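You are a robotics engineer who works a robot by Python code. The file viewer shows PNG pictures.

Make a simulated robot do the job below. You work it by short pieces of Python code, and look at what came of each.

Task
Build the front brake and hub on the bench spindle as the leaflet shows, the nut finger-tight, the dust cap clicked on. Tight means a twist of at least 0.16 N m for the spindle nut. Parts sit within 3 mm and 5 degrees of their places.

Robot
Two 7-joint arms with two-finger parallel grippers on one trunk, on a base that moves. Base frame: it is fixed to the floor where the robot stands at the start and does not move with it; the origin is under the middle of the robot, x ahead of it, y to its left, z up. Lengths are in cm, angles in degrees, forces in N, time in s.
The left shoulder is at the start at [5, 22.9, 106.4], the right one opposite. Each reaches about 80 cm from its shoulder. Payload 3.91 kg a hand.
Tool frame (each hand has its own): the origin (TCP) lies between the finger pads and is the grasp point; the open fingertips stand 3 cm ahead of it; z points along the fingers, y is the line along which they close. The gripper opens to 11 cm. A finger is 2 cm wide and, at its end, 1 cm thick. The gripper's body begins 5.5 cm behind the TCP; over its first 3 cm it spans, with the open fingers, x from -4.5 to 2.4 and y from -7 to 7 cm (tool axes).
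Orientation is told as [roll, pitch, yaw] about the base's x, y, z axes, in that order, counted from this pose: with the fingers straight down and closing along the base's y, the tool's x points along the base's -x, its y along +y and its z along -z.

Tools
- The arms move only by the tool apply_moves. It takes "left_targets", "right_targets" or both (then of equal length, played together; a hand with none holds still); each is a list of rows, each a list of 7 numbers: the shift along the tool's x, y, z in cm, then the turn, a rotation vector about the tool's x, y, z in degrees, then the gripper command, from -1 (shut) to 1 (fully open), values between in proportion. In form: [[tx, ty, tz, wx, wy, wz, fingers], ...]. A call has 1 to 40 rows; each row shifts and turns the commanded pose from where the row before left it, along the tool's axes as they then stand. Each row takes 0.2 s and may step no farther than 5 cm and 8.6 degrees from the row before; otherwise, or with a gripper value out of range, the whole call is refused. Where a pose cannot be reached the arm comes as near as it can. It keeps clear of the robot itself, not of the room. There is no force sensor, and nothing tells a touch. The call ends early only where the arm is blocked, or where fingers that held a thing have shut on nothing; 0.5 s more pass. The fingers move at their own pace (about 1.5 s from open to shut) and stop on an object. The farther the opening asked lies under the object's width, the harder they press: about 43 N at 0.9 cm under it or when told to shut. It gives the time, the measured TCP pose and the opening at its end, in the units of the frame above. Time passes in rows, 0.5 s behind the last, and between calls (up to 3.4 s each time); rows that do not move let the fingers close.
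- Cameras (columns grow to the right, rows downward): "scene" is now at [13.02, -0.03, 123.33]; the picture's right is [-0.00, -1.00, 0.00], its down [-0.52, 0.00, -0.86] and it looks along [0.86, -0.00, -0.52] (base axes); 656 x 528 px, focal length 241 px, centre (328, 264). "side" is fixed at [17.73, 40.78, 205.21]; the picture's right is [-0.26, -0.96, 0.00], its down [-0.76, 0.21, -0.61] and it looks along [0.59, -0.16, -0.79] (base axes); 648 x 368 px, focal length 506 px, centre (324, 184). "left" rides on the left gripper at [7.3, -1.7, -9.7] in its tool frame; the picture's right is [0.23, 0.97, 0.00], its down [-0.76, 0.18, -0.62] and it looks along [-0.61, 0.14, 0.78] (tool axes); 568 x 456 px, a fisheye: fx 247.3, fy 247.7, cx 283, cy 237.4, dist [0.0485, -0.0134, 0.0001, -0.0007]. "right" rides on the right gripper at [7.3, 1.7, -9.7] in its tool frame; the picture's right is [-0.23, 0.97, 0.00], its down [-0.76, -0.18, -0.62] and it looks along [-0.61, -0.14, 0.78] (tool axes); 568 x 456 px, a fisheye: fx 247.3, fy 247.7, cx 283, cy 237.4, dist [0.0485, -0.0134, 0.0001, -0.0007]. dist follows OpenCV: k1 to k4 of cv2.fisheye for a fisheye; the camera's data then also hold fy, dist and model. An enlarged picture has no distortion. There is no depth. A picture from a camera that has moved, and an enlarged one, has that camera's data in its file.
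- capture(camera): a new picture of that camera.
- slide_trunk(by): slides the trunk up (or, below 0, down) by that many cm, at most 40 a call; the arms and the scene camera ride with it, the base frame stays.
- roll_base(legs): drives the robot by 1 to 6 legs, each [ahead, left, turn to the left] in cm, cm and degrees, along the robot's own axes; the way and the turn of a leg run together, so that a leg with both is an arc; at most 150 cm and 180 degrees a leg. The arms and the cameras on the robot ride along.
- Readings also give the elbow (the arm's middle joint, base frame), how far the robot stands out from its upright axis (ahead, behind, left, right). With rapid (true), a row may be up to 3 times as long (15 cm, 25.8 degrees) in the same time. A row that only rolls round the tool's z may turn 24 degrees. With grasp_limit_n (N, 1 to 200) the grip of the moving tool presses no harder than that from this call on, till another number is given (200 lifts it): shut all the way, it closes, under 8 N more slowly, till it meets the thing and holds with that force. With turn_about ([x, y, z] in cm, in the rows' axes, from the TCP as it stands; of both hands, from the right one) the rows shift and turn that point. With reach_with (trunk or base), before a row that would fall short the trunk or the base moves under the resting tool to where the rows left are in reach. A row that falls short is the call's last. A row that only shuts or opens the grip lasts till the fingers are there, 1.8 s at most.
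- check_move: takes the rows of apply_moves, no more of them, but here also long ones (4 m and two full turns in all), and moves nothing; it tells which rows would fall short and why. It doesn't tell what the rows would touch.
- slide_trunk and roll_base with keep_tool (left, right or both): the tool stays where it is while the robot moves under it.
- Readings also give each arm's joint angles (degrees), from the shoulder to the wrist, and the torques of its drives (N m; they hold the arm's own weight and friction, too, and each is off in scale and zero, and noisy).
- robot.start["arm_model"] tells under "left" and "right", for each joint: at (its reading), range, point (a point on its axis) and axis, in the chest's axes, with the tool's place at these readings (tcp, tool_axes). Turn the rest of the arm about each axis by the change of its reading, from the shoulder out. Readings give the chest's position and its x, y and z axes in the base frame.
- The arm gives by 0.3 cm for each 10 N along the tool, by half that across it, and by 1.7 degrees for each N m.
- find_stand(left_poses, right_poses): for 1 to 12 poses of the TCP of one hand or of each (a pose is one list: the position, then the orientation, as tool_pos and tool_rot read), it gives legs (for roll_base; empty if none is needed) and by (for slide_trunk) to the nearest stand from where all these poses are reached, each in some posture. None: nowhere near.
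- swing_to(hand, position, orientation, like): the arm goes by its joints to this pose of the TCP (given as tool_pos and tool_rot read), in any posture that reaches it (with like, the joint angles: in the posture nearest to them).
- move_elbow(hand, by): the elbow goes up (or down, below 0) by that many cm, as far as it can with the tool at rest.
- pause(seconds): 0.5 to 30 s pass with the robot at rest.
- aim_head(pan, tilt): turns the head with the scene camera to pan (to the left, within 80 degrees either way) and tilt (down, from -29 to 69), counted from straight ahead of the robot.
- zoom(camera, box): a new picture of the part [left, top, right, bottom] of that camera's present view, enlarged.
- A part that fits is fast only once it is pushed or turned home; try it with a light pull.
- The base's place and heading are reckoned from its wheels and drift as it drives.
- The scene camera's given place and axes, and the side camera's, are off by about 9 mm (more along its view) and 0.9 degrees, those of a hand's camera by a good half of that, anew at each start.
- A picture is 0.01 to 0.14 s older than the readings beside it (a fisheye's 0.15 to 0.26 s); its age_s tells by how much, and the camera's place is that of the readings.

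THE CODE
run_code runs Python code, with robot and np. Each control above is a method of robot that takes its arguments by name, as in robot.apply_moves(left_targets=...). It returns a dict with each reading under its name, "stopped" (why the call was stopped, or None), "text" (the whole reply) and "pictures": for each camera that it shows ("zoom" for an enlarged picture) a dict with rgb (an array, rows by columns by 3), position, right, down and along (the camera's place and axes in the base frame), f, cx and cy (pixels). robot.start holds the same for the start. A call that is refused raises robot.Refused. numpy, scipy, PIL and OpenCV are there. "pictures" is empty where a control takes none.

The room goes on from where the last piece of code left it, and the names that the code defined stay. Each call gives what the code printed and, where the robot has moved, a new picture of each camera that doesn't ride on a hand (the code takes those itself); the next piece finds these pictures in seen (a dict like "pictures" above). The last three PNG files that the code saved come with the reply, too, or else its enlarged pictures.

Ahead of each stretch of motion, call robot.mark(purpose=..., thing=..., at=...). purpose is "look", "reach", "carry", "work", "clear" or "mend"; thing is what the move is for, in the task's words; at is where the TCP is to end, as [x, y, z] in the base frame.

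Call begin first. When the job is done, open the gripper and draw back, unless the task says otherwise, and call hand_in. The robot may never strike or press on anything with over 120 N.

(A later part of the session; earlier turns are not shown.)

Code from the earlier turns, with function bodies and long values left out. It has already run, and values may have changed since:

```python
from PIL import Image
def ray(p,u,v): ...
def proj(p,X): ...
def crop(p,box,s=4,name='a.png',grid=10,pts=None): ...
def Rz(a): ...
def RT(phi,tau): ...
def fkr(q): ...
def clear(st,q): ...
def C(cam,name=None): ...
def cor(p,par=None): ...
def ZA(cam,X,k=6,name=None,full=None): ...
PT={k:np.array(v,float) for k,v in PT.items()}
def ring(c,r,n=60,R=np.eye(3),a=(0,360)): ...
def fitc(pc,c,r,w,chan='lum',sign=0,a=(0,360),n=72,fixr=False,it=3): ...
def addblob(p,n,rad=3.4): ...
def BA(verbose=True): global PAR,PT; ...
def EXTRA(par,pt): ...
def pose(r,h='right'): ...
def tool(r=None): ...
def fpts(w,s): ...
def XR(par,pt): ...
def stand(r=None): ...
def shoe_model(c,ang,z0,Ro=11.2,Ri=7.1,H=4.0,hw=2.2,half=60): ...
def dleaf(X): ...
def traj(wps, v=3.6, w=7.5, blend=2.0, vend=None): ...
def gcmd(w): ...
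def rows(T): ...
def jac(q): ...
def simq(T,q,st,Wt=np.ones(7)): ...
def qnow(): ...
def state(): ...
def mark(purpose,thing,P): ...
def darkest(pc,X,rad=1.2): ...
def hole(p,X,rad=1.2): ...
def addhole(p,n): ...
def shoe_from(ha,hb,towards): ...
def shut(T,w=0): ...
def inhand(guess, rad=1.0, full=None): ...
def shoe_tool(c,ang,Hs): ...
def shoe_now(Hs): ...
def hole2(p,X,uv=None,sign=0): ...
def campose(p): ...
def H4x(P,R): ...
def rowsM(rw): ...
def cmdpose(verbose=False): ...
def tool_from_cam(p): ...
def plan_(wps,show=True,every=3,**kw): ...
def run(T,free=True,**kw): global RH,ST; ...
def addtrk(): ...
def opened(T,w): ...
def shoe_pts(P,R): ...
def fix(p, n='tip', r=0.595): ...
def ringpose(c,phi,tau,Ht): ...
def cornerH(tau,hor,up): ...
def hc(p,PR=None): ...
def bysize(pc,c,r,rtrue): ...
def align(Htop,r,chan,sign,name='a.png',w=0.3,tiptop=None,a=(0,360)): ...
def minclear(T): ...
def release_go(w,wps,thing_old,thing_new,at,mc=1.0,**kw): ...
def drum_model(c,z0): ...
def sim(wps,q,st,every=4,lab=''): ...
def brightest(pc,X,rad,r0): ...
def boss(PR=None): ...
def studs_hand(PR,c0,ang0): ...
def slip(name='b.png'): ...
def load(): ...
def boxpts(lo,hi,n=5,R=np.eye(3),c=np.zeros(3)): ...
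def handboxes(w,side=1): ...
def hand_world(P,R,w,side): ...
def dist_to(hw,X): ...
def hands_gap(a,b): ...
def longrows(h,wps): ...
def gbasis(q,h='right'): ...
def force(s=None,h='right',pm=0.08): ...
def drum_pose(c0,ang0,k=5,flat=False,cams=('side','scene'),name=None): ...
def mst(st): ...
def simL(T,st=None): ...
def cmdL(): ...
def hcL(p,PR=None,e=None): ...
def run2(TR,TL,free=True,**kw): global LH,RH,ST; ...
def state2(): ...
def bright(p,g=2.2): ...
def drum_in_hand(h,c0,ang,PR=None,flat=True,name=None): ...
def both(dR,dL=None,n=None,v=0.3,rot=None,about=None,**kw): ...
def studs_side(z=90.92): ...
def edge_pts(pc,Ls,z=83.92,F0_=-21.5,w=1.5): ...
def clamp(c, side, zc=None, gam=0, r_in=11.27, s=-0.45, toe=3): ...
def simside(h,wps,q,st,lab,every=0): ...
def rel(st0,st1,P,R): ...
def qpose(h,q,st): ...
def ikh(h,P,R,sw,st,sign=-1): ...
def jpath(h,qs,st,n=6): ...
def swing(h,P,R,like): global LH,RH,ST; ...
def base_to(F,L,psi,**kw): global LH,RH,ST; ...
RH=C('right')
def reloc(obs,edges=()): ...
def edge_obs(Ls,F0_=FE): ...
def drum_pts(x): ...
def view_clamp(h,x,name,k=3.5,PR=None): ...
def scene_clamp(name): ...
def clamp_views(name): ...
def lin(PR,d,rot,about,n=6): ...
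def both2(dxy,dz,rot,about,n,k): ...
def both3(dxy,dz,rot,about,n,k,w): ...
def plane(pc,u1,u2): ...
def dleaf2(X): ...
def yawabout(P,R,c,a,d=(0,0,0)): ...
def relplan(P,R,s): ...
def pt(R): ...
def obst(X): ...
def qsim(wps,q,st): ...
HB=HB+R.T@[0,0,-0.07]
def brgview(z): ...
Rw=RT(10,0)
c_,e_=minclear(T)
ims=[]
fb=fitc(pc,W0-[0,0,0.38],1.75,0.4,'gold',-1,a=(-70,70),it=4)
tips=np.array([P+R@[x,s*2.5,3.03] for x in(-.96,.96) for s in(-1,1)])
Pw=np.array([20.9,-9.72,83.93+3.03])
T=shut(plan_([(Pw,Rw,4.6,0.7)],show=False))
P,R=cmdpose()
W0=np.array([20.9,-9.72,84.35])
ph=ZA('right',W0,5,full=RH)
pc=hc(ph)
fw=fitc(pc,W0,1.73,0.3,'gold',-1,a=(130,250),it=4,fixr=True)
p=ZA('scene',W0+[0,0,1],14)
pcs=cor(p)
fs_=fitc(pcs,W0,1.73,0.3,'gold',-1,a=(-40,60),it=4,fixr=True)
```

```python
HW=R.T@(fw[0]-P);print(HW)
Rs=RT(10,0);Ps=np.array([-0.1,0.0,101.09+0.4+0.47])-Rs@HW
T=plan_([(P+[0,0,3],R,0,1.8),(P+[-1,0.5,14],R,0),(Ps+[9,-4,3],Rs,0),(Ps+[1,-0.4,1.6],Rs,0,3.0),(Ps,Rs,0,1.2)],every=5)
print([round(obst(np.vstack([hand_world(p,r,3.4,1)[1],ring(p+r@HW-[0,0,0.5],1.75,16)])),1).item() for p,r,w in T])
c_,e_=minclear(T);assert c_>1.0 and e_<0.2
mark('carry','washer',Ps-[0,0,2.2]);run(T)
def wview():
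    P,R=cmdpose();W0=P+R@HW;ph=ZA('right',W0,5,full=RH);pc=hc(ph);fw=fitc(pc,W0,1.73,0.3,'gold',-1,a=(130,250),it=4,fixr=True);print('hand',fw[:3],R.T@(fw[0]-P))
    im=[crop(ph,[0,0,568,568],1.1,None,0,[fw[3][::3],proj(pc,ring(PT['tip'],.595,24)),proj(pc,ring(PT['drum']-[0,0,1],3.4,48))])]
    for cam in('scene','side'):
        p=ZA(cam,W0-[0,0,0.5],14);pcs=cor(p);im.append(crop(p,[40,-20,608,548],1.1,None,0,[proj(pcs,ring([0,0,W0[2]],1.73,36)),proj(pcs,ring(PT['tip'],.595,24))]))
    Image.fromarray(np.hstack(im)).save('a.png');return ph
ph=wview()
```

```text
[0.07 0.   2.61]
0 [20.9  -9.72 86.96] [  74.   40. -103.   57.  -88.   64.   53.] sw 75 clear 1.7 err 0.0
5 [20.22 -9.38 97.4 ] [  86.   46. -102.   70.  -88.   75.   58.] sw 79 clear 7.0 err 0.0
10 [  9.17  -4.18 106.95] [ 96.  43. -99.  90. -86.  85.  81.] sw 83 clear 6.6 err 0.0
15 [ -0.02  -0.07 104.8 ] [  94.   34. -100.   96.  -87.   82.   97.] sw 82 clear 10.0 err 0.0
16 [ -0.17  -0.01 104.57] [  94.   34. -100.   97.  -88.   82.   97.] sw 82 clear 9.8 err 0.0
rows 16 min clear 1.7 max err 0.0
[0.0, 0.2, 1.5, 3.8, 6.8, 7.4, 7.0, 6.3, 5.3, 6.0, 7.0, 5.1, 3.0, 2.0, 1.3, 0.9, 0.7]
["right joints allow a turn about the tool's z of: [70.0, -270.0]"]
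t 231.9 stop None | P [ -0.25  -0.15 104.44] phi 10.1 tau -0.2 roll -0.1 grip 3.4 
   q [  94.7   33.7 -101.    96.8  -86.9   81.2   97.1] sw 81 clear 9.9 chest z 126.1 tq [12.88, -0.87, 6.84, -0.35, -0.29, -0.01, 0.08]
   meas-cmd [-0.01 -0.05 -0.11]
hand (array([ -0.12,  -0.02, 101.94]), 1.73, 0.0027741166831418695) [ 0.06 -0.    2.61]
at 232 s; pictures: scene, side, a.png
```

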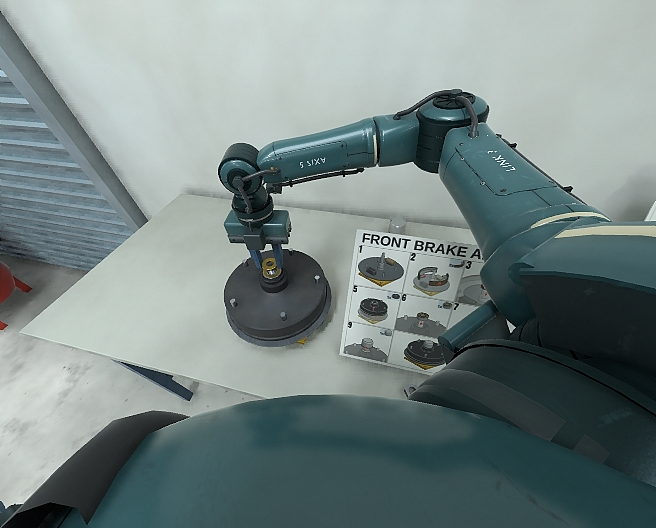

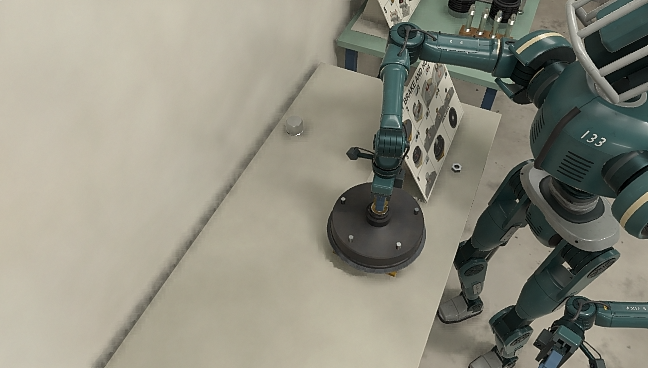

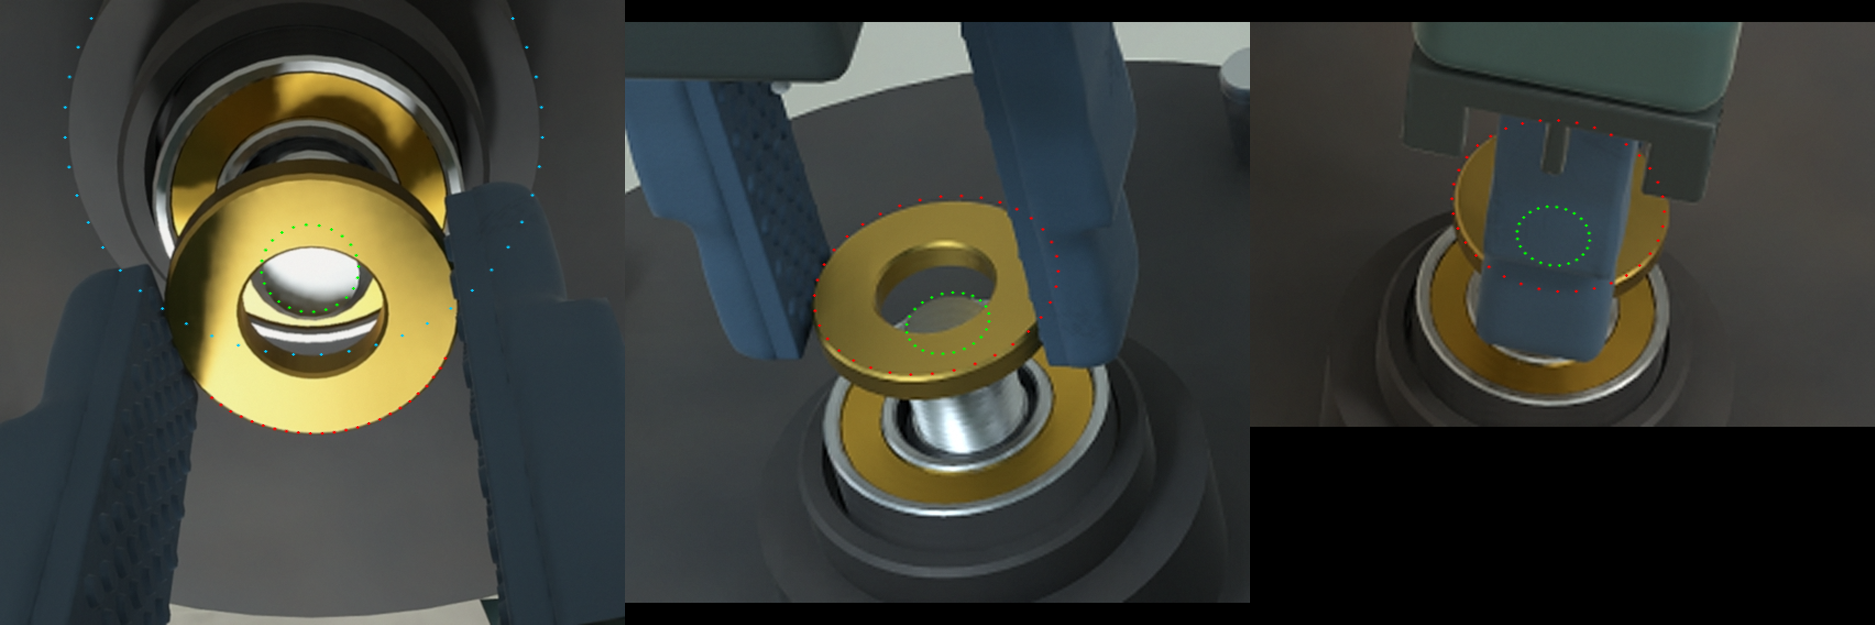

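```python
P,R=cmdpose();d=np.array([0.04,0.02,0])
T=plan_([(P+d+[0,0,-0.3],R,0,0.3),(P+d+[0,0,-2.2],R,0,0.35)],show=False);run(T,free=False)
print(force()[0]);ph=wview()
```

```text
["right joints allow a turn about the tool's z of: [70.0, -260.0]"]
t 233.9 stop None | P [ -0.11   0.05 102.4 ] phi 10.1 tau -0.1 roll -0.2 grip 3.4 
   q [  92.5   33.4 -102.    96.   -88.9   79.2   97. ] sw 81 clear 8.3 chest z 126.1 tq [11.96, -0.99, 6.5, -0.77, -0.29, -0.19, 0.1]
   meas-cmd [0.04 0.03 0.02]
[-0.2  1.3 -2.4]
hand (array([-0.07, -0.  , 99.74]), 1.73, 0.003040741308553918) [ 0.07 -0.    2.61]
at 234 s; pictures: scene, side, a.png
```

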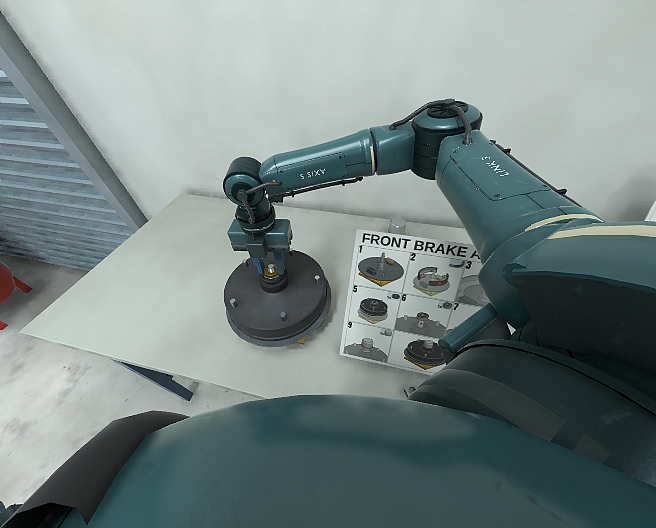

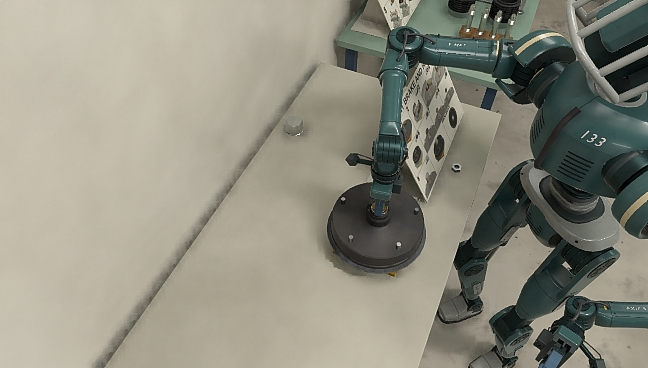

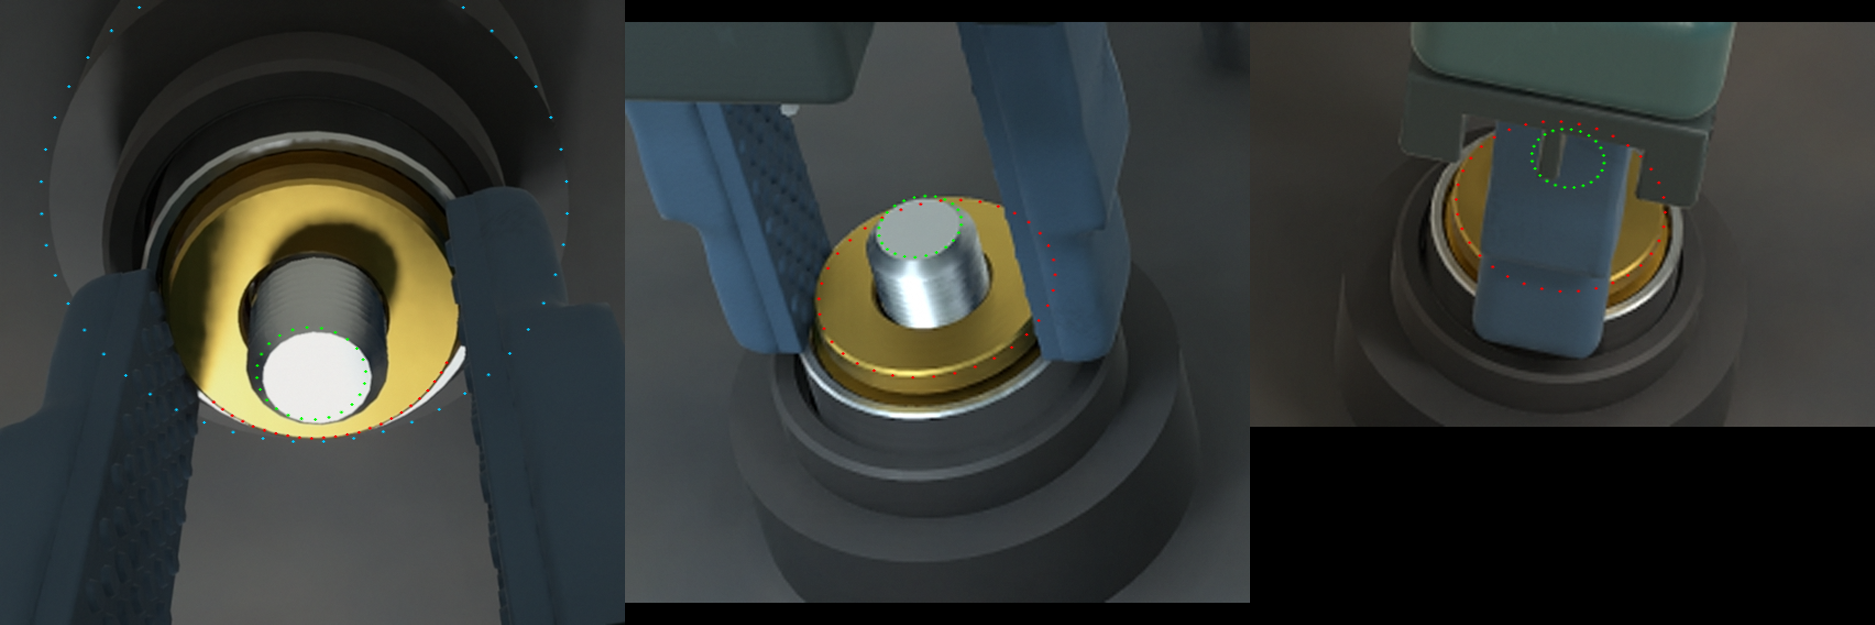

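```python
st=stand();P,R=cmdpose()
def mapst(P,R,sa,sb):
    M=Rz(sb[2]-sa[2]);return M@(np.array(P,float)-[sa[0],sa[1],0])+[sb[0],sb[1],0],M@R
for S2 in((-46,-24,22,st[3]),(-48,-22,22,st[3]),(-49,-26,27,st[3])):
    Pm,Rm=np.array([-9,-12,105.5]),RT(110,0)
    qm=sim([(P+[0,0,4.5],R),(Pm,Rm)],qnow(),st,0,'back');print(qpose('right',qm,S2)[0],[round(clear(np.array(st)+(np.array(S2)-st)*t,qm),1).item() for t in np.linspace(0,1,5)])
    Pn=PT['nut']+[0,0,2.0];Rn=RT(149,0)
    qn=sim([(Pn+[0,0,7],Rn),(Pn,Rn)],qm,S2,0,' nut')
    qs=sim([(Pn+[0,0,5],Rn),(np.array([-12,-22,104.]),RT(190,0)),(np.array([-2,-3,107.]),RT(245,0)),(np.array([0,0,103.]),RT(245,0))],qn,S2,0,' spindle')
    W=[(P,R,5),(P+[0,0,4.5],R,5),(Pm,Rm,5)]+[(*mapst(a,b,S2,st),5) for a,b in((Pn+[0,0,7],Rn),(Pn,Rn),(np.array([-12,-22,104.]),RT(190,0)),(np.array([0,0,103.]),RT(245,0)),(np.array([0,0,103.]),RT(120,0)),(np.array([0,0,103.]),RT(0,0)))]
    print(robot.check_move(right_targets=rows(W))['text'])
```

```text
back rows 18 clear 6.4 err 0.0 margins [73. 56. 45. 13. 74. 31. 75.] end [  97.   48. -101.  131.  -90.   83.   18.]
[-10.02 -25.93 105.5 ] [6.7, 6.0, 6.3, 7.0, 7.8]
 nut rows 14 clear 1.0 err 0.0 margins [ 73.  71.  24.   4.  35.  32. 131.] end [  76.   57. -123.  131. -129.   64.  -40.]
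 spindle rows 19 clear 1.0 err 0.0 margins [71. 22. 24.  6. 35. 32. 11.] end [  91.   -1. -100.   61.  -84.   81. -161.]
every row is in reach
back rows 18 clear 6.4 err 0.0 margins [73. 56. 45. 13. 74. 31. 75.] end [  97.   48. -101.  131.  -90.   83.   18.]
[-12.02 -23.93 105.5 ] [6.7, 6.4, 7.2, 8.3, 9.5]
 nut rows 14 clear 1.0 err 0.0 margins [ 73.  71.  24.   5.  37.  32. 123.] end [  77.   62. -123.  130. -127.   62.  -48.]
 spindle rows 19 clear 1.0 err 0.0 margins [71. 25. 24.  8. 37. 32.  9.] end [  91.    2. -101.   63.  -84.   81. -163.]
every row is in reach
back rows 18 clear 6.4 err 0.0 margins [73. 56. 45. 13. 74. 31. 75.] end [  97.   48. -101.  131.  -90.   83.   18.]
[-12.99 -24.79 105.5 ] [6.7, 6.8, 7.7, 8.9, 10.3]
 nut rows 13 clear 1.0 err 0.0 margins [ 73.  71.  25.   6.  38.  32. 129.] end [  77.   60. -122.  129. -126.   63.  -42.]
 spindle rows 19 clear 1.0 err 0.0 margins [71. 24. 25.  9. 38. 32.  7.] end [  91.    1. -101.   55.  -83.   82. -165.]
every row is in reach
at 234 s; pictures: scene, side
```

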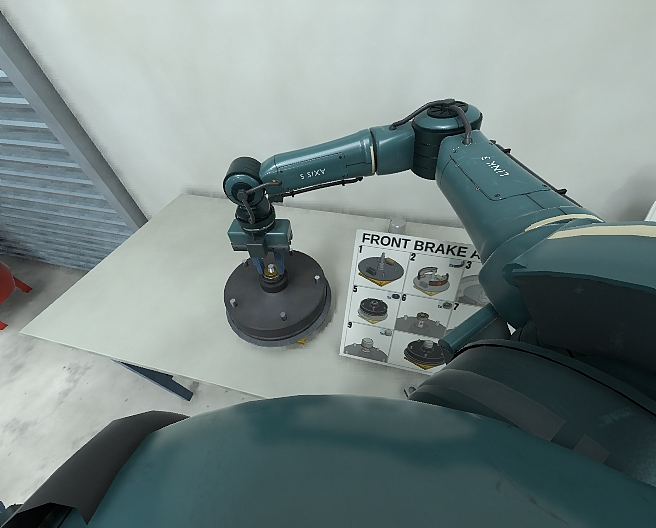

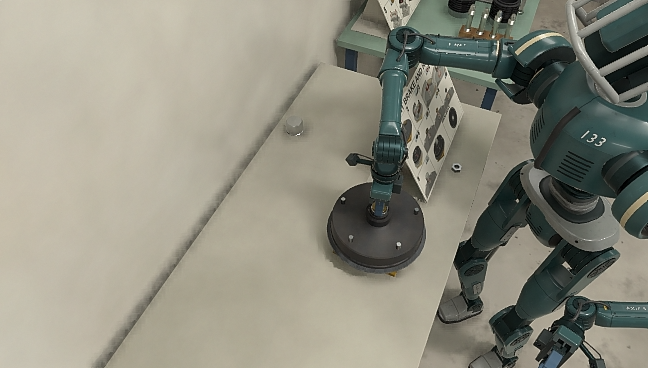

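```python
P,R=cmdpose();Pm,Rm=np.array([-9,-13,105.5]),RT(90,0)
release_go(4.6,[(P+[0,0,4],R,4.6,2.2),(Pm,Rm,4.2)],'washer','spindle nut',PT['nut']+[0,0,2])
ims=[]
for cam in('scene','side'):
    p=ZA(cam,[0,0,99.8],12);pc=cor(p);az=np.degrees(np.arctan2(pc['position'][1],pc['position'][0]));ims.append(crop(bright(p,1.3),[40,0,608,528],1.3,None,0,[proj(pc,ring([0,0,99.7],1.73,36))]))
Image.fromarray(np.hstack(ims)).save('b.png')
st=stand();S2=(-47,-22,22,st[3]);cl=[round(clear(np.array(st)+(np.array(S2)-st)*t,qnow()),1).item() for t in np.linspace(0,1,5)];print(cl);assert min(cl)>4
base_to(*S2[:3])
```

```text
0 [ -0.14  -0.01 102.35] [  93.   33. -102.   96.  -89.   79.   97.] sw 81 clear 8.4 err 0.0
15 [ -9.  -13.  105.5] [  97.   50. -101.  133.  -91.   83.   38.] sw 83 clear 7.0 err 0.0
rows 15 min clear 6.9 max err 0.0
["right joints allow a turn about the tool's z of: [70.0, -260.0]"]
t 234.5 stop None | P [ -0.15   0.07 102.26] phi 10.2 tau -0.1 roll -0.1 grip 4.61 
   q [  92.5   33.3 -102.1   96.   -89.    79.1   97.1] sw 81 clear 8.3 chest z 126.1 tq [12.61, -0.46, 7.04, -0.96, -0.23, -0.13, 0.02]
   meas-cmd [-0.04  0.08 -0.08]
["right joints allow a turn about the tool's z of: [130.0, -210.0]"]
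t 238.0 stop None | P [ -8.99 -13.13 105.47] phi 90.0 tau 0.1 roll -0.1 grip 4.29 
   q [  96.9   50.4 -101.3  133.7  -90.9   82.5   37.7] sw 83 clear 6.9 chest z 126.1 tq [8.85, -0.91, 5.71, -0.45, -0.31, -0.06, 0.12]
   meas-cmd [ 0.05 -0.11 -0.03]
[6.9, 7.4, 7.0, 7.6, 8.6]
None [73.81, -42.51, 70.8]
t 239.7 stop None | P [-11.58 -25.08 105.5 ] phi 67.0 tau 0.0 roll 0.0 grip 4.29 
   q [  96.9   50.4 -101.3  133.7  -90.9   82.5   37.8] sw 83 clear 8.7 chest z 126.1 tq [9.47, -1.53, 5.72, -0.61, -0.12, 0.06, 0.06]
   R meas-cmd [-0.  0. -0.] F [-0.1  0.1 -0.4] | L meas-cmd [-0.  0. -0.] F [-8.3 -4.7  5.2] grip 5.87 
   qL [-39.2, 37.6, -11.1, 124.6, -80.0, -58.2, 16.2] [-1.08, 5.67, 2.75, 5.49, -0.94, -0.41, -0.08]
(np.float64(-47.04604299587895), np.float64(-21.90482801744114), np.float64(21.844701320869984), np.float64(126.1))
at 240 s; pictures: scene, side, b.png
```

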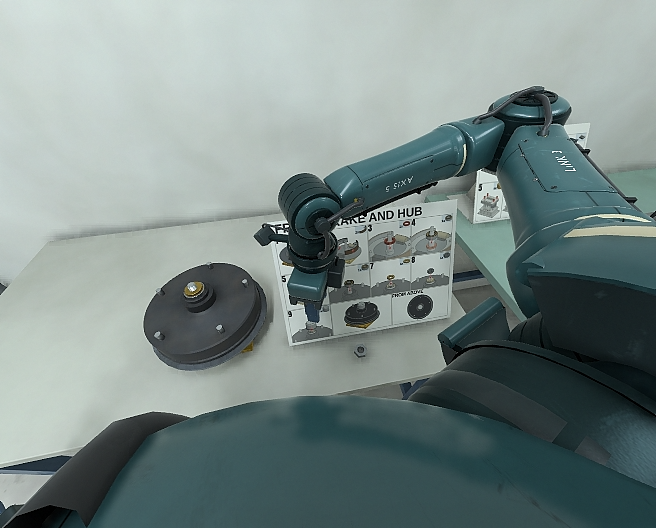

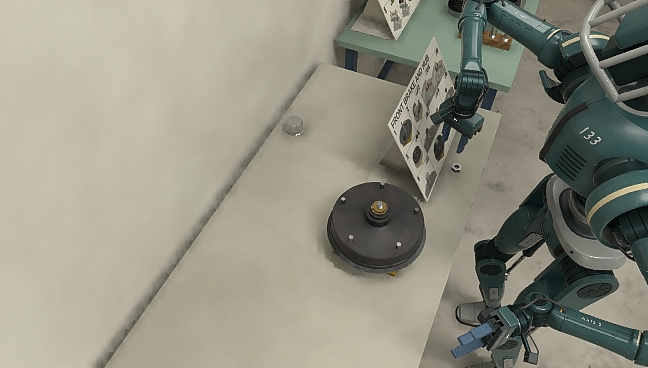

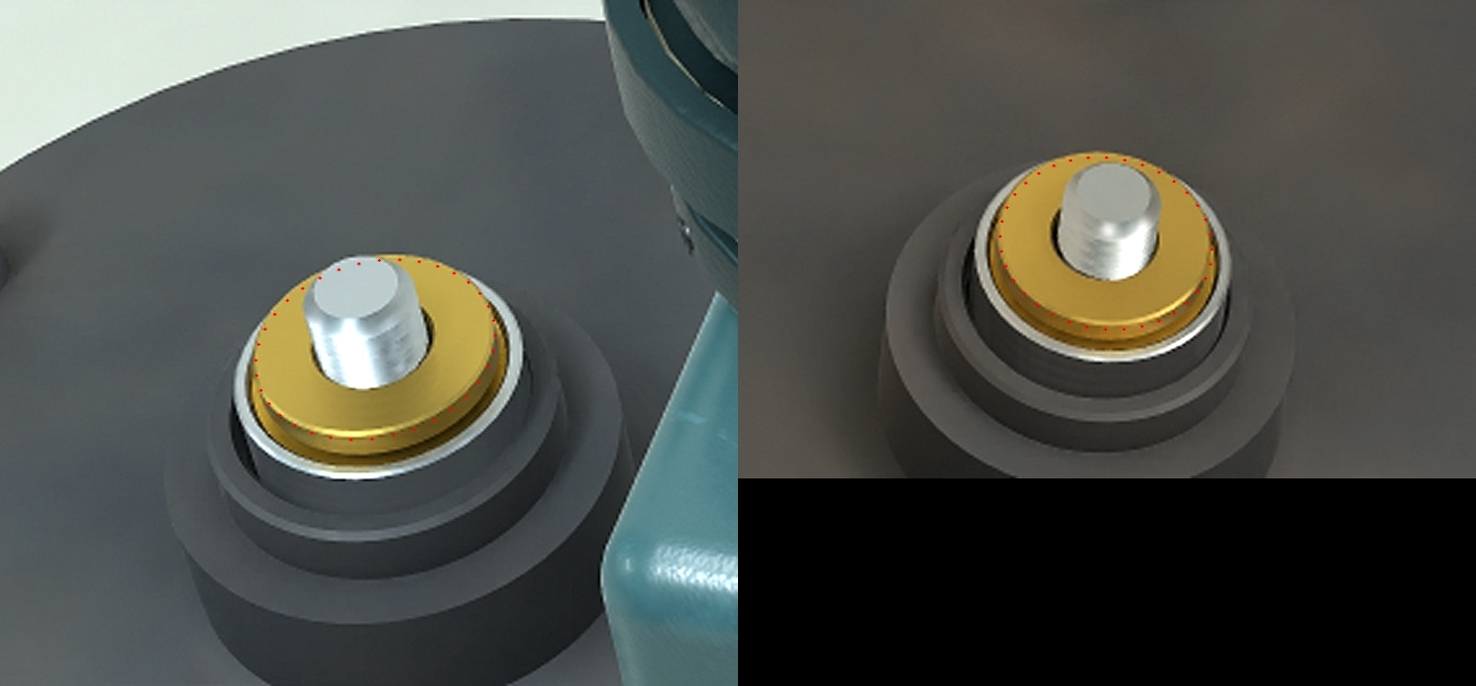

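```python
f=C('scene');pz=ZA('scene',PT['tip'],14,full=f);pn=ZA('scene',PT['nut'],12,full=f)
pcn=cor(pn);fn=fitc(pcn,PT['nut'],0.828,0.6,'lum',1,it=5);print(fn[:3])
pc=cor(pz);t=fitc(pc,PT['tip'],0.595,0.3,'lum',-1,it=4);print(t[:3])
Image.fromarray(np.hstack([crop(pz,[0,0,656,528],1.2,None,20,[t[3][::3]]),crop(pn,[0,0,656,528],1.2,None,20,[fn[3][::3]]+[proj(pcn,np.array([[F_,L_,83.9] for L_ in np.arange(-40,-28,0.5)])) for F_ in(-11.5,-10.5)])])).save('a.png')
```

```text
(array([-14.16, -34.14,  85.2 ]), np.float64(0.8305449253124754), 0.003575013321951981)
(array([ -0.27,   0.33, 101.09]), np.float64(0.5954557231292245), 0.002902506461665788)
at 240 s; pictures: a.png
```

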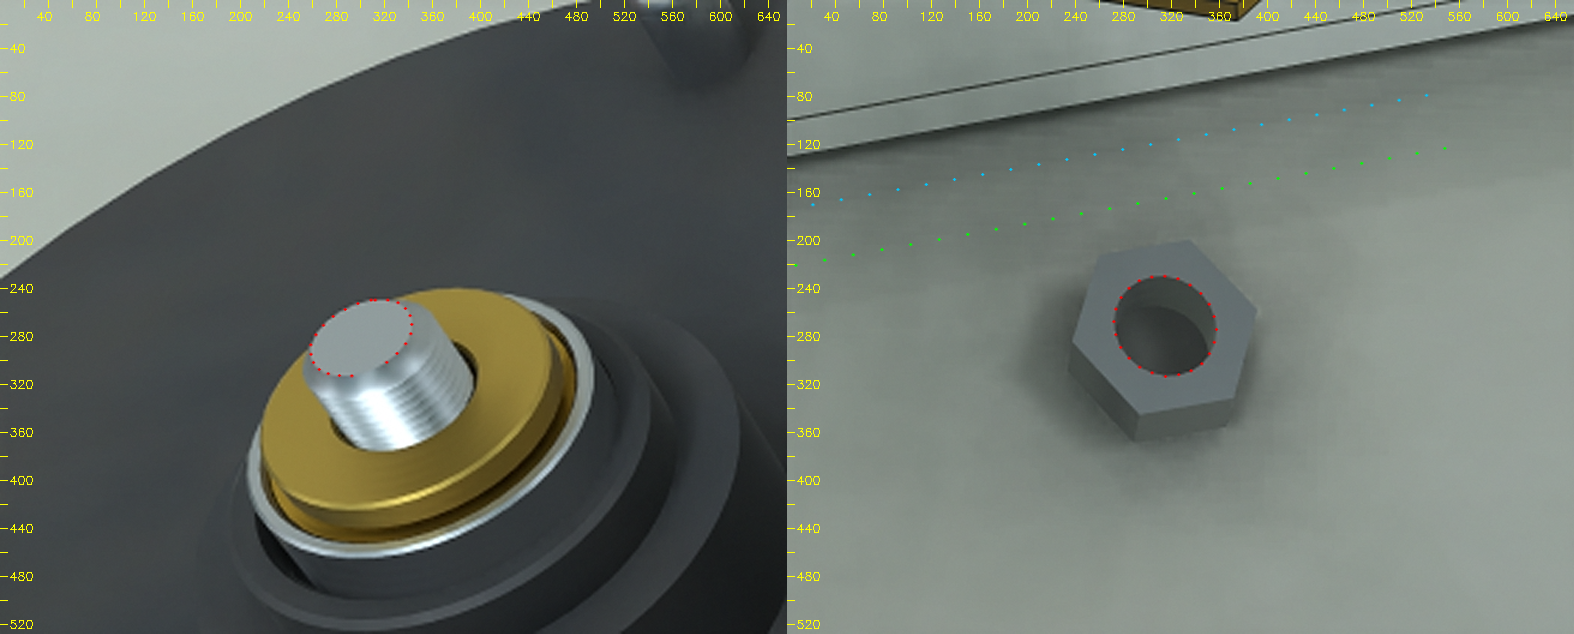

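```python
reloc([(pz,proj(pc,t[0])[0],PT['tip']),(pn,proj(pcn,fn[0])[0],PT['nut'])]);print(stand())
Rn=RT(149,0);Pn=np.array([*PT['nut'][:2],83.9+0.22+3.03])
T=plan_([(Pn+[0,1,10],RT(135,0),4.2),(Pn+[0,0,6],Rn,4.2),(Pn+[0,0,2.2],Rn,4.2,2.0)],every=4)
print([round(obst(hand_world(p,r,w,1)[1]),1).item() for p,r,w in T])
txt=robot.check_move(right_targets=rows(T))['text'];assert txt.startswith('every row')
mark('reach','spindle nut',Pn);run(T)
def hexp(c,a,r=1.56,n=1):
    V=np.array([[np.cos(t),np.sin(t),0] for t in np.radians(a+60*np.arange(7))])*r+c
    return np.vstack([V[i]+(V[i+1]-V[i])*k/n for i in range(6) for k in range(n)])
ph=ZA('right',PT['nut'],5,full=RH);pc=hc(ph);fh=fitc(pc,PT['nut'],0.828,0.3,'lum',1,it=4);print(fh[:3])
P,R=cmdpose();tips=np.array([P+R@[x,s*2.1,3.03] for x in(-.96,.96) for s in(-1,1)])
p=ZA('scene',PT['nut']+[0,0,1],14);pcs=cor(p)
Image.fromarray(np.hstack([crop(bright(ph,1.3),[0,0,568,568],1.4,None,0,[fh[3][::3],proj(pc,hexp(fh[0],29)),proj(pc,tips)]),crop(p,[40,-20,608,548],1.4,None,0,[proj(pcs,hexp(PT['nut'],29)),proj(pcs,tips)])])).save('a.png')
```

```text
reloc [-0.43  0.03  0.27] res [-0.   -0.01  0.    0.01]
(np.float64(-46.88547488044085), np.float64(-22.02803953986897), np.float64(21.57875427873694), np.float64(126.1))
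0 [-11.37 -25.36 105.46] [  97.   50. -101.  134.  -91.   83.   38.] sw 83 clear 8.6 err 0.0
4 [-12.25 -27.99 102.75] [  94.   55. -105.  138.  -97.   80.   15.] sw 83 clear 8.3 err 0.0
8 [-13.42 -31.5   99.13] [  91.   62. -112.  141. -106.   77.  -16.] sw 81 clear 6.3 err 0.0
12 [-14.06 -34.26  93.36] [  85.   65. -121.  139. -119.   69.  -46.] sw 77 clear 4.1 err 0.0
15 [-14.06 -34.42  89.35] [  80.   63. -124.  134. -126.   65.  -46.] sw 74 clear 2.2 err 0.0
rows 15 min clear 2.2 max err 0.0
[7.2, 7.1, 7.0, 6.8, 6.7, 6.4, 6.1, 5.9, 5.7, 5.6, 5.4, 4.8, 3.9, 2.9, 2.2, 1.9]
["right joints allow a turn about the tool's z of: [230.0, -130.0]"]
t 243.0 stop None | P [-14.15 -34.49  89.29] phi 148.9 tau -0.3 roll 0.2 grip 4.29 
   q [  79.7   62.8 -123.8  134.3 -126.5   64.6  -45.8] sw 74 clear 2.2 chest z 126.1 tq [7.36, 0.02, 4.26, 1.54, -0.2, -0.06, 0.09]
   meas-cmd [-0.06 -0.05 -0.01]
(array([-14.04, -34.33,  85.2 ]), np.float64(0.8142419791901621), 0.002816567257926894)
at 243 s; pictures: scene, side, a.png
```

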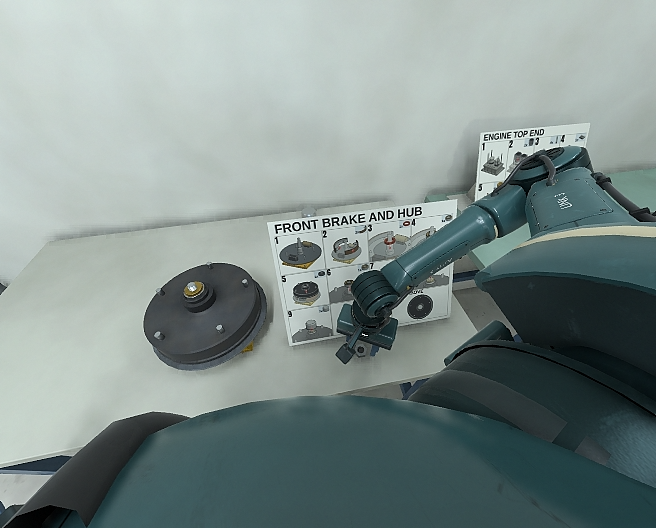

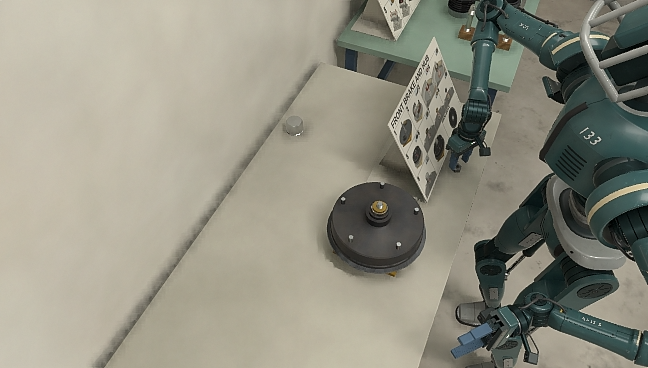

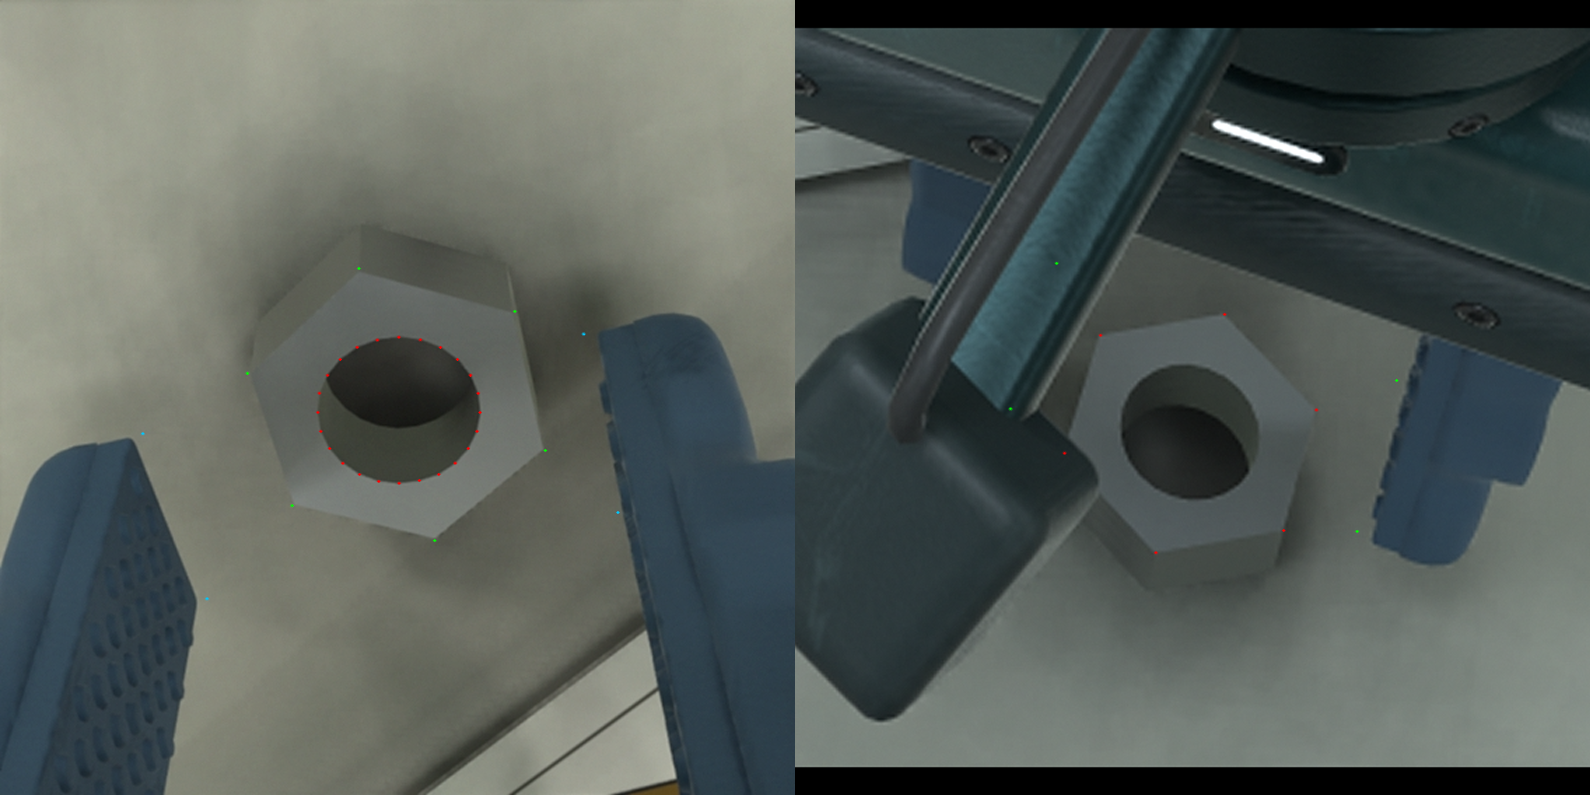

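```python
Pn=np.array([-14.01,-34.38,83.88+0.25+3.03])
T=shut(plan_([(Pn,Rn,3.8,0.9)],show=False));run(T,free=False,grasp_limit_n=40)
P,R=cmdpose();ph=ZA('right',PT['nut'],5,full=RH);pc=hc(ph);fh=fitc(pc,PT['nut'],0.828,0.3,'lum',1,it=4);HN=R.T@(fh[0]-P);print(fh[:3],HN)
tips=np.array([P+R@[x,s*1.35,3.03] for x in(-.96,.96) for s in(-1,1)])
p=ZA('scene',PT['nut'],14);pcs=cor(p)
Image.fromarray(np.hstack([crop(bright(ph,1.3),[0,0,568,568],1.4,None,0,[fh[3][::3],proj(pc,hexp(fh[0],29)),proj(pc,tips),proj(pc,hexp(fh[0]-[0,0,1.3],29))]),crop(p,[40,-20,608,548],1.4,None,0,[proj(pcs,hexp(PT['nut'],29)),proj(pcs,tips)])])).save('a.png')
```

```text
["right joints allow a turn about the tool's z of: [230.0, -130.0]"]
t 244.8 stop None | P [-13.83 -34.19  87.22] phi 148.9 tau 0.2 roll -0.1 grip 2.61 
   q [  76.8   60.5 -124.   130.5 -127.8   62.1  -45.7] sw 73 clear 0.8 chest z 126.1 tq [7.75, 0.45, 4.63, 1.4, -0.16, 0.01, 0.04]
   meas-cmd [0.17 0.2  0.07]
(array([-14.01, -34.35,  85.2 ]), np.float64(0.8185040653475303), 0.0020786401002841903) [0.02 0.02 1.96]
at 245 s; pictures: scene, side, a.png
```

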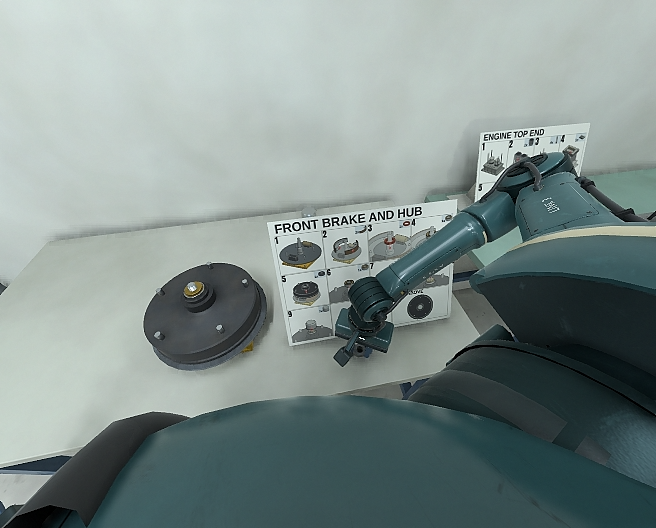

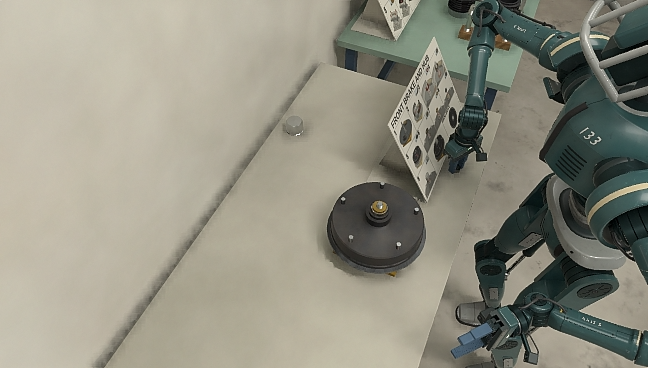

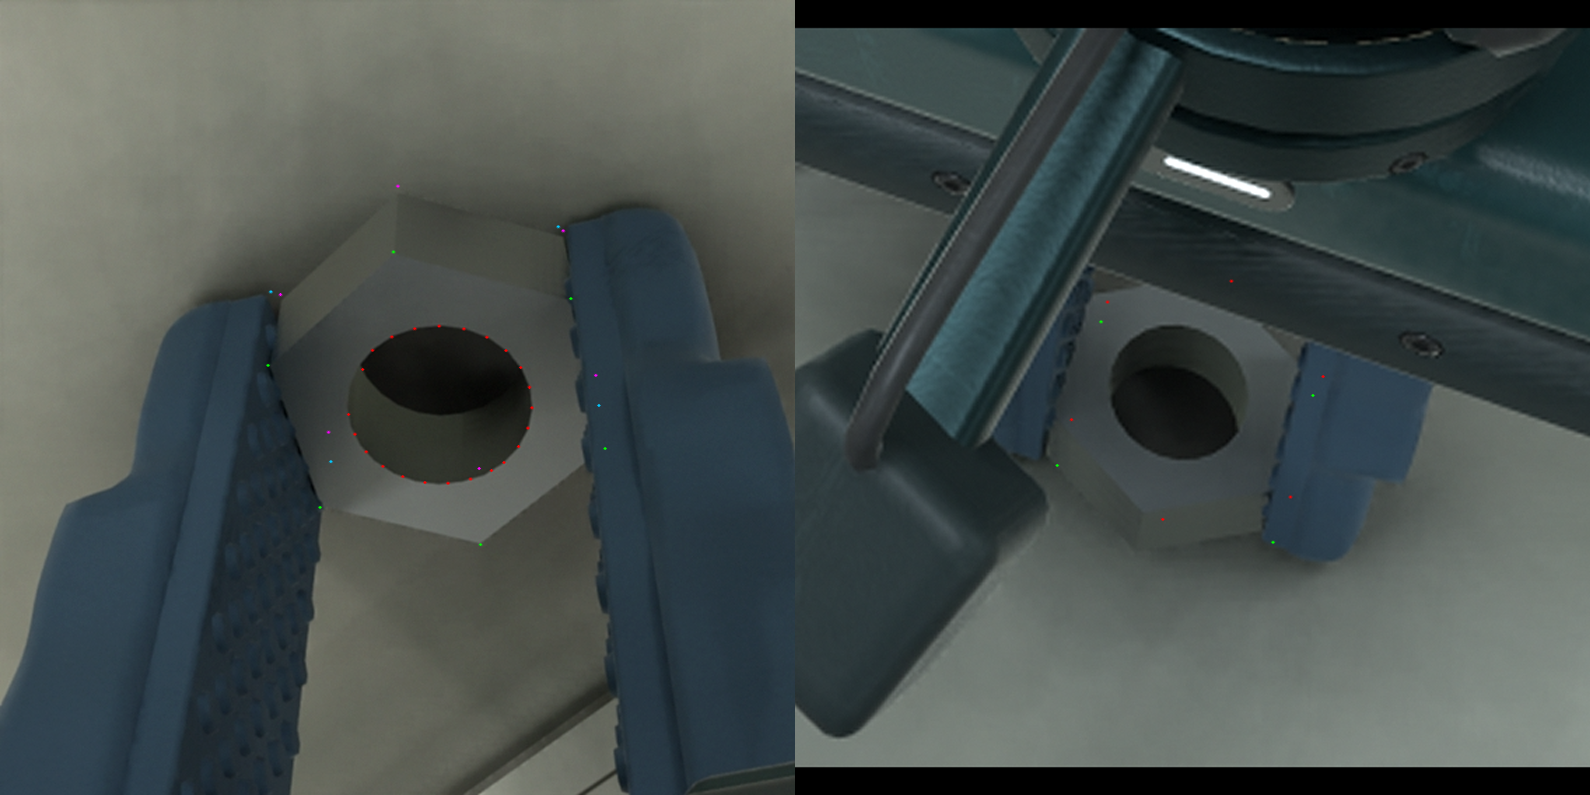

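```python
HN=np.array([0,0,2.03]);Rs=RT(246,0);Ps=np.array([-0.05,0,101.09+0.45+1.27+2.03])
T=plan_([(P+[0,0,3],R,0,2.0),(np.array([-13,-27,101.]),RT(175,0),0),(np.array([-4,-7,107.5]),RT(232,0),0),(Ps+[-0.3,-0.5,1.3],Rs,0,3.0),(Ps,Rs,0,1.2)],every=5)
print([round(obst(np.vstack([hand_world(p,r,2.7,1)[1],ring(p+r@HN-[0,0,1.3],1.56,16)])),1).item() for p,r,w in T])
txt=robot.check_move(right_targets=rows(T))['text'];assert txt.startswith('every row')
mark('carry','spindle nut',Ps-[0,0,0.6]);run(T)
def nview(name='a.png',a0=None):
    P,R=cmdpose();N0=P+R@HN;a=np.degrees(np.arctan2(R[1,0],R[0,0]));ph=ZA('right',N0-[0,0,1.5],4.5,full=RH);pc=hc(ph)
    im=[crop(bright(ph,1.2),[0,0,568,568],1.1,None,0,[proj(pc,hexp(N0,a)),proj(pc,ring([0,0,99.78],1.73,48))])];out=[ph]
    for cam in('scene','side'):
        p=ZA(cam,N0-[0,0,1],15);pcs=cor(p);out.append(p);im.append(crop(bright(p,1.2),[40,-20,608,548],1.1,None,0,[proj(pcs,hexp([0,0,N0[2]],a)),proj(pcs,ring([0,0,99.78],1.73,48)),proj(pcs,ring([0,0,N0[2]],.825,24)),proj(pcs,hexp([0,0,N0[2]-1.27],a))]))
    Image.fromarray(np.hstack(im)).save(name);return out
V=nview()
```

```text
0 [-14.01 -34.38  87.16] [  77.   61. -124.  131. -128.   62.  -45.] sw 73 clear 1.0 err 0.0
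5 [-13.36 -29.6   97.18] [  92.   56. -117.  138. -109.   73.  -60.] sw 79 clear 6.6 err 0.0
10 [ -8.78 -17.62 104.05] [  99.   34. -106.  118.  -89.   77.  -97.] sw 78 clear 5.7 err 0.0
15 [ -2.8   -4.87 107.04] [  97.   12. -100.   84.  -82.   82. -145.] sw 79 clear 8.3 err 0.0
19 [ -0.05   0.   104.84] [  93.    2. -100.   65.  -83.   82. -162.] sw 80 clear 11.4 err 0.0
rows 19 min clear 1.0 max err 0.0
[0.0, 0.3, 1.8, 3.3, 4.7, 5.9, 7.0, 7.1, 6.6, 6.1, 5.5, 4.9, 5.7, 6.5, 6.3, 4.0, 2.1, 1.4, 0.8, 0.7]
["right joints allow a turn about the tool's z of: [340.0, -10.0]"]
t 249.1 stop None | P [  0.05   0.12 104.89] phi -114.2 tau 0.1 roll -0.1 grip 2.62 
   q [  93.2    2.3  -99.8   65.2  -83.1   82.7 -162.2] sw 80 clear 11.4 chest z 126.0 tq [14.98, -0.2, 6.55, -1.04, -0.02, 0.19, 0.04]
   meas-cmd [0.05 0.05 0.05]
at 249 s; pictures: scene, side, a.png
```

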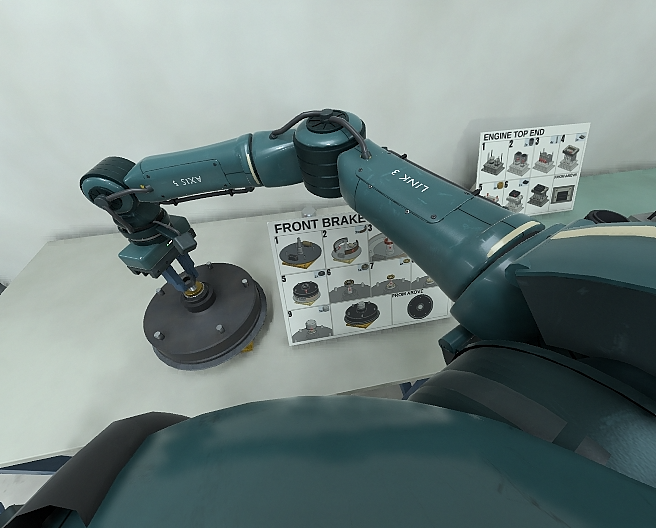

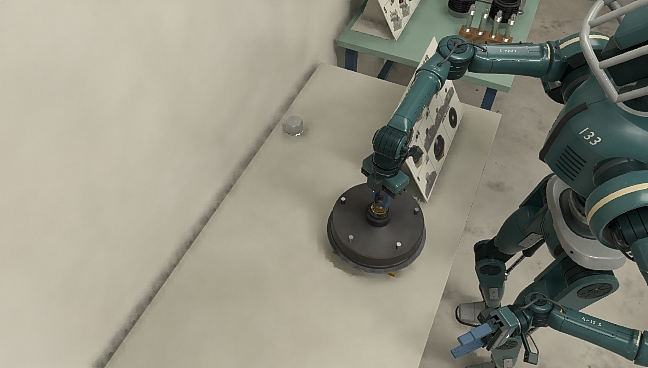

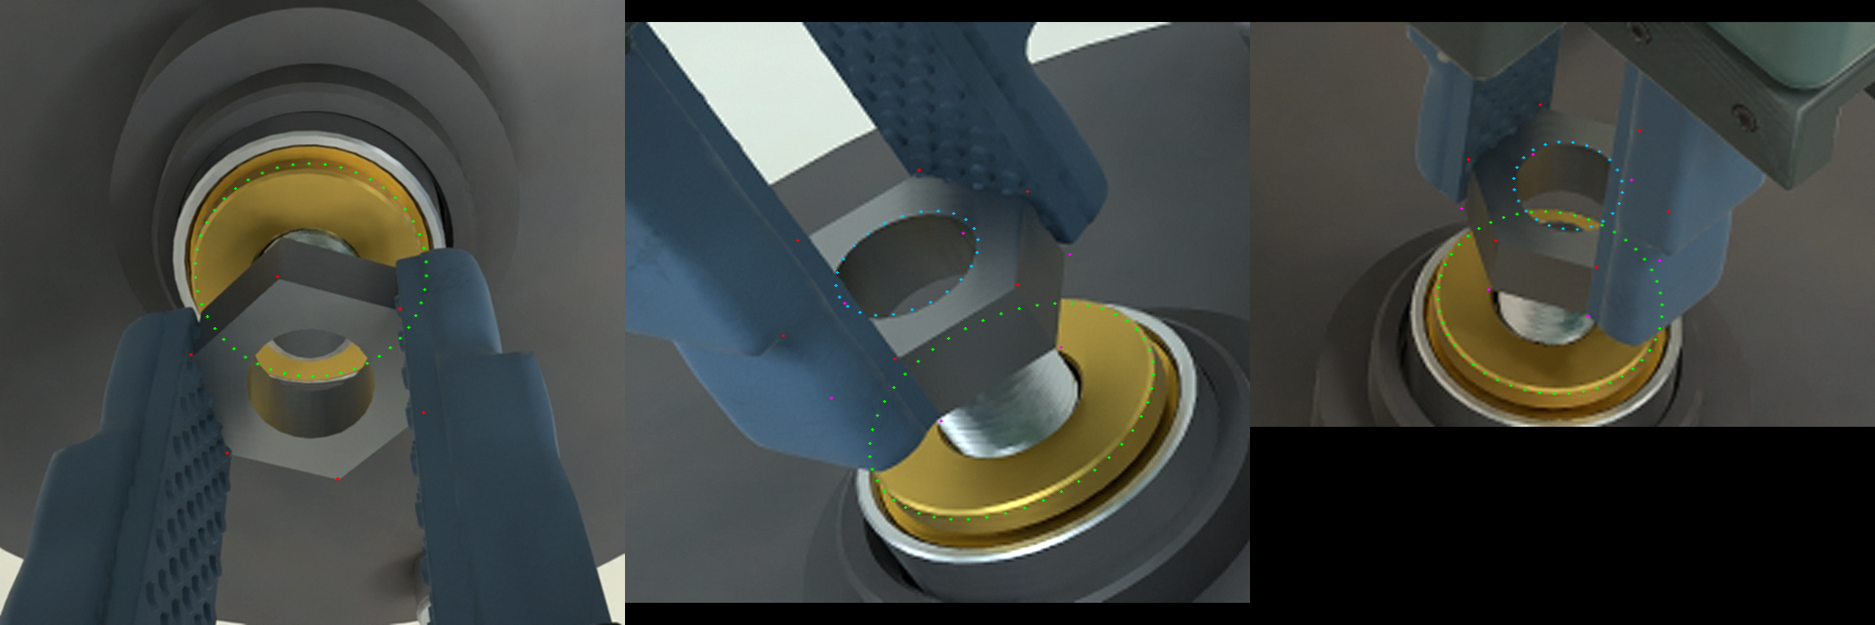

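```python
def nutpos(z0,V=None,verbose=True):
    rays=[];out={}
    for i,cam in enumerate(('scene','side')):
        p=V[i+1] if V else ZA(cam,[0,0,z0-1],15);pc=cor(p)
        try: f_=fitc(pc,[0,0,z0],0.825,0.12,'lum',0,it=3,fixr=True)
        except Exception as e: print(cam,'fail');continue
        o,d=ray(pc,*proj(pc,f_[0])[0]);rays.append((o,d));k=-(o[:2]@d[:2])/(d[:2]@d[:2])
        if verbose: print(' ',cam,np.round(f_[0],3),'e %.3f'%f_[2],'on axis',np.round(o+k*d,3))
    A=sum(np.eye(3)-np.outer(d,d) for o,d in rays);b=sum((np.eye(3)-np.outer(d,d))@o for o,d in rays);X=np.linalg.solve(A,b);print('  nut top',X);return X
X=nutpos(102.8,V)
P,R=cmdpose();d=np.array([-X[0],-X[1],0]);assert np.linalg.norm(d)<0.15
Fb=force()[0]
T=plan_([(P+d+[0,0,-0.25],R,0,0.25),(P+d+[0,0,-0.8],R,0,0.2)],show=False);run(T,free=False)
print(force()[0]-Fb);V=nview();X=nutpos(102.1,V)
```

```text
scene [ -0.03   0.03 102.8 ] e 0.006 on axis [ -0.02   0.04 102.79]
  side [ -0.04   0.02 102.8 ] e 0.009 on axis [ -0.03  -0.01 102.76]
  nut top [ -0.04   0.03 102.8 ]
["right joints allow a turn about the tool's z of: [340.0, -10.0]"]
t 250.4 stop None | P [  0.09  -0.01 103.99] phi -114.2 tau 0.0 roll -0.1 grip 2.62 
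   q [  92.4    2.4 -100.2   65.3  -83.6   82.  -162.1] sw 80 clear 10.7 chest z 126.0 tq [14.36, -0.69, 6.21, -0.95, -0.23, 0.02, 0.07]
   meas-cmd [-0.01 -0.   -0.06]
[ 0.3  1.1 -1.9]
  scene [ -0.06  -0.11 102.1 ] e 0.004 on axis [  0.03  -0.05 102.  ]
  side [ -0.02  -0.05 102.1 ] e 0.013 on axis [ -0.03  -0.01 102.15]
  nut top [ -0.01  -0.08 102.05]
at 250 s; pictures: scene, side, a.png
```

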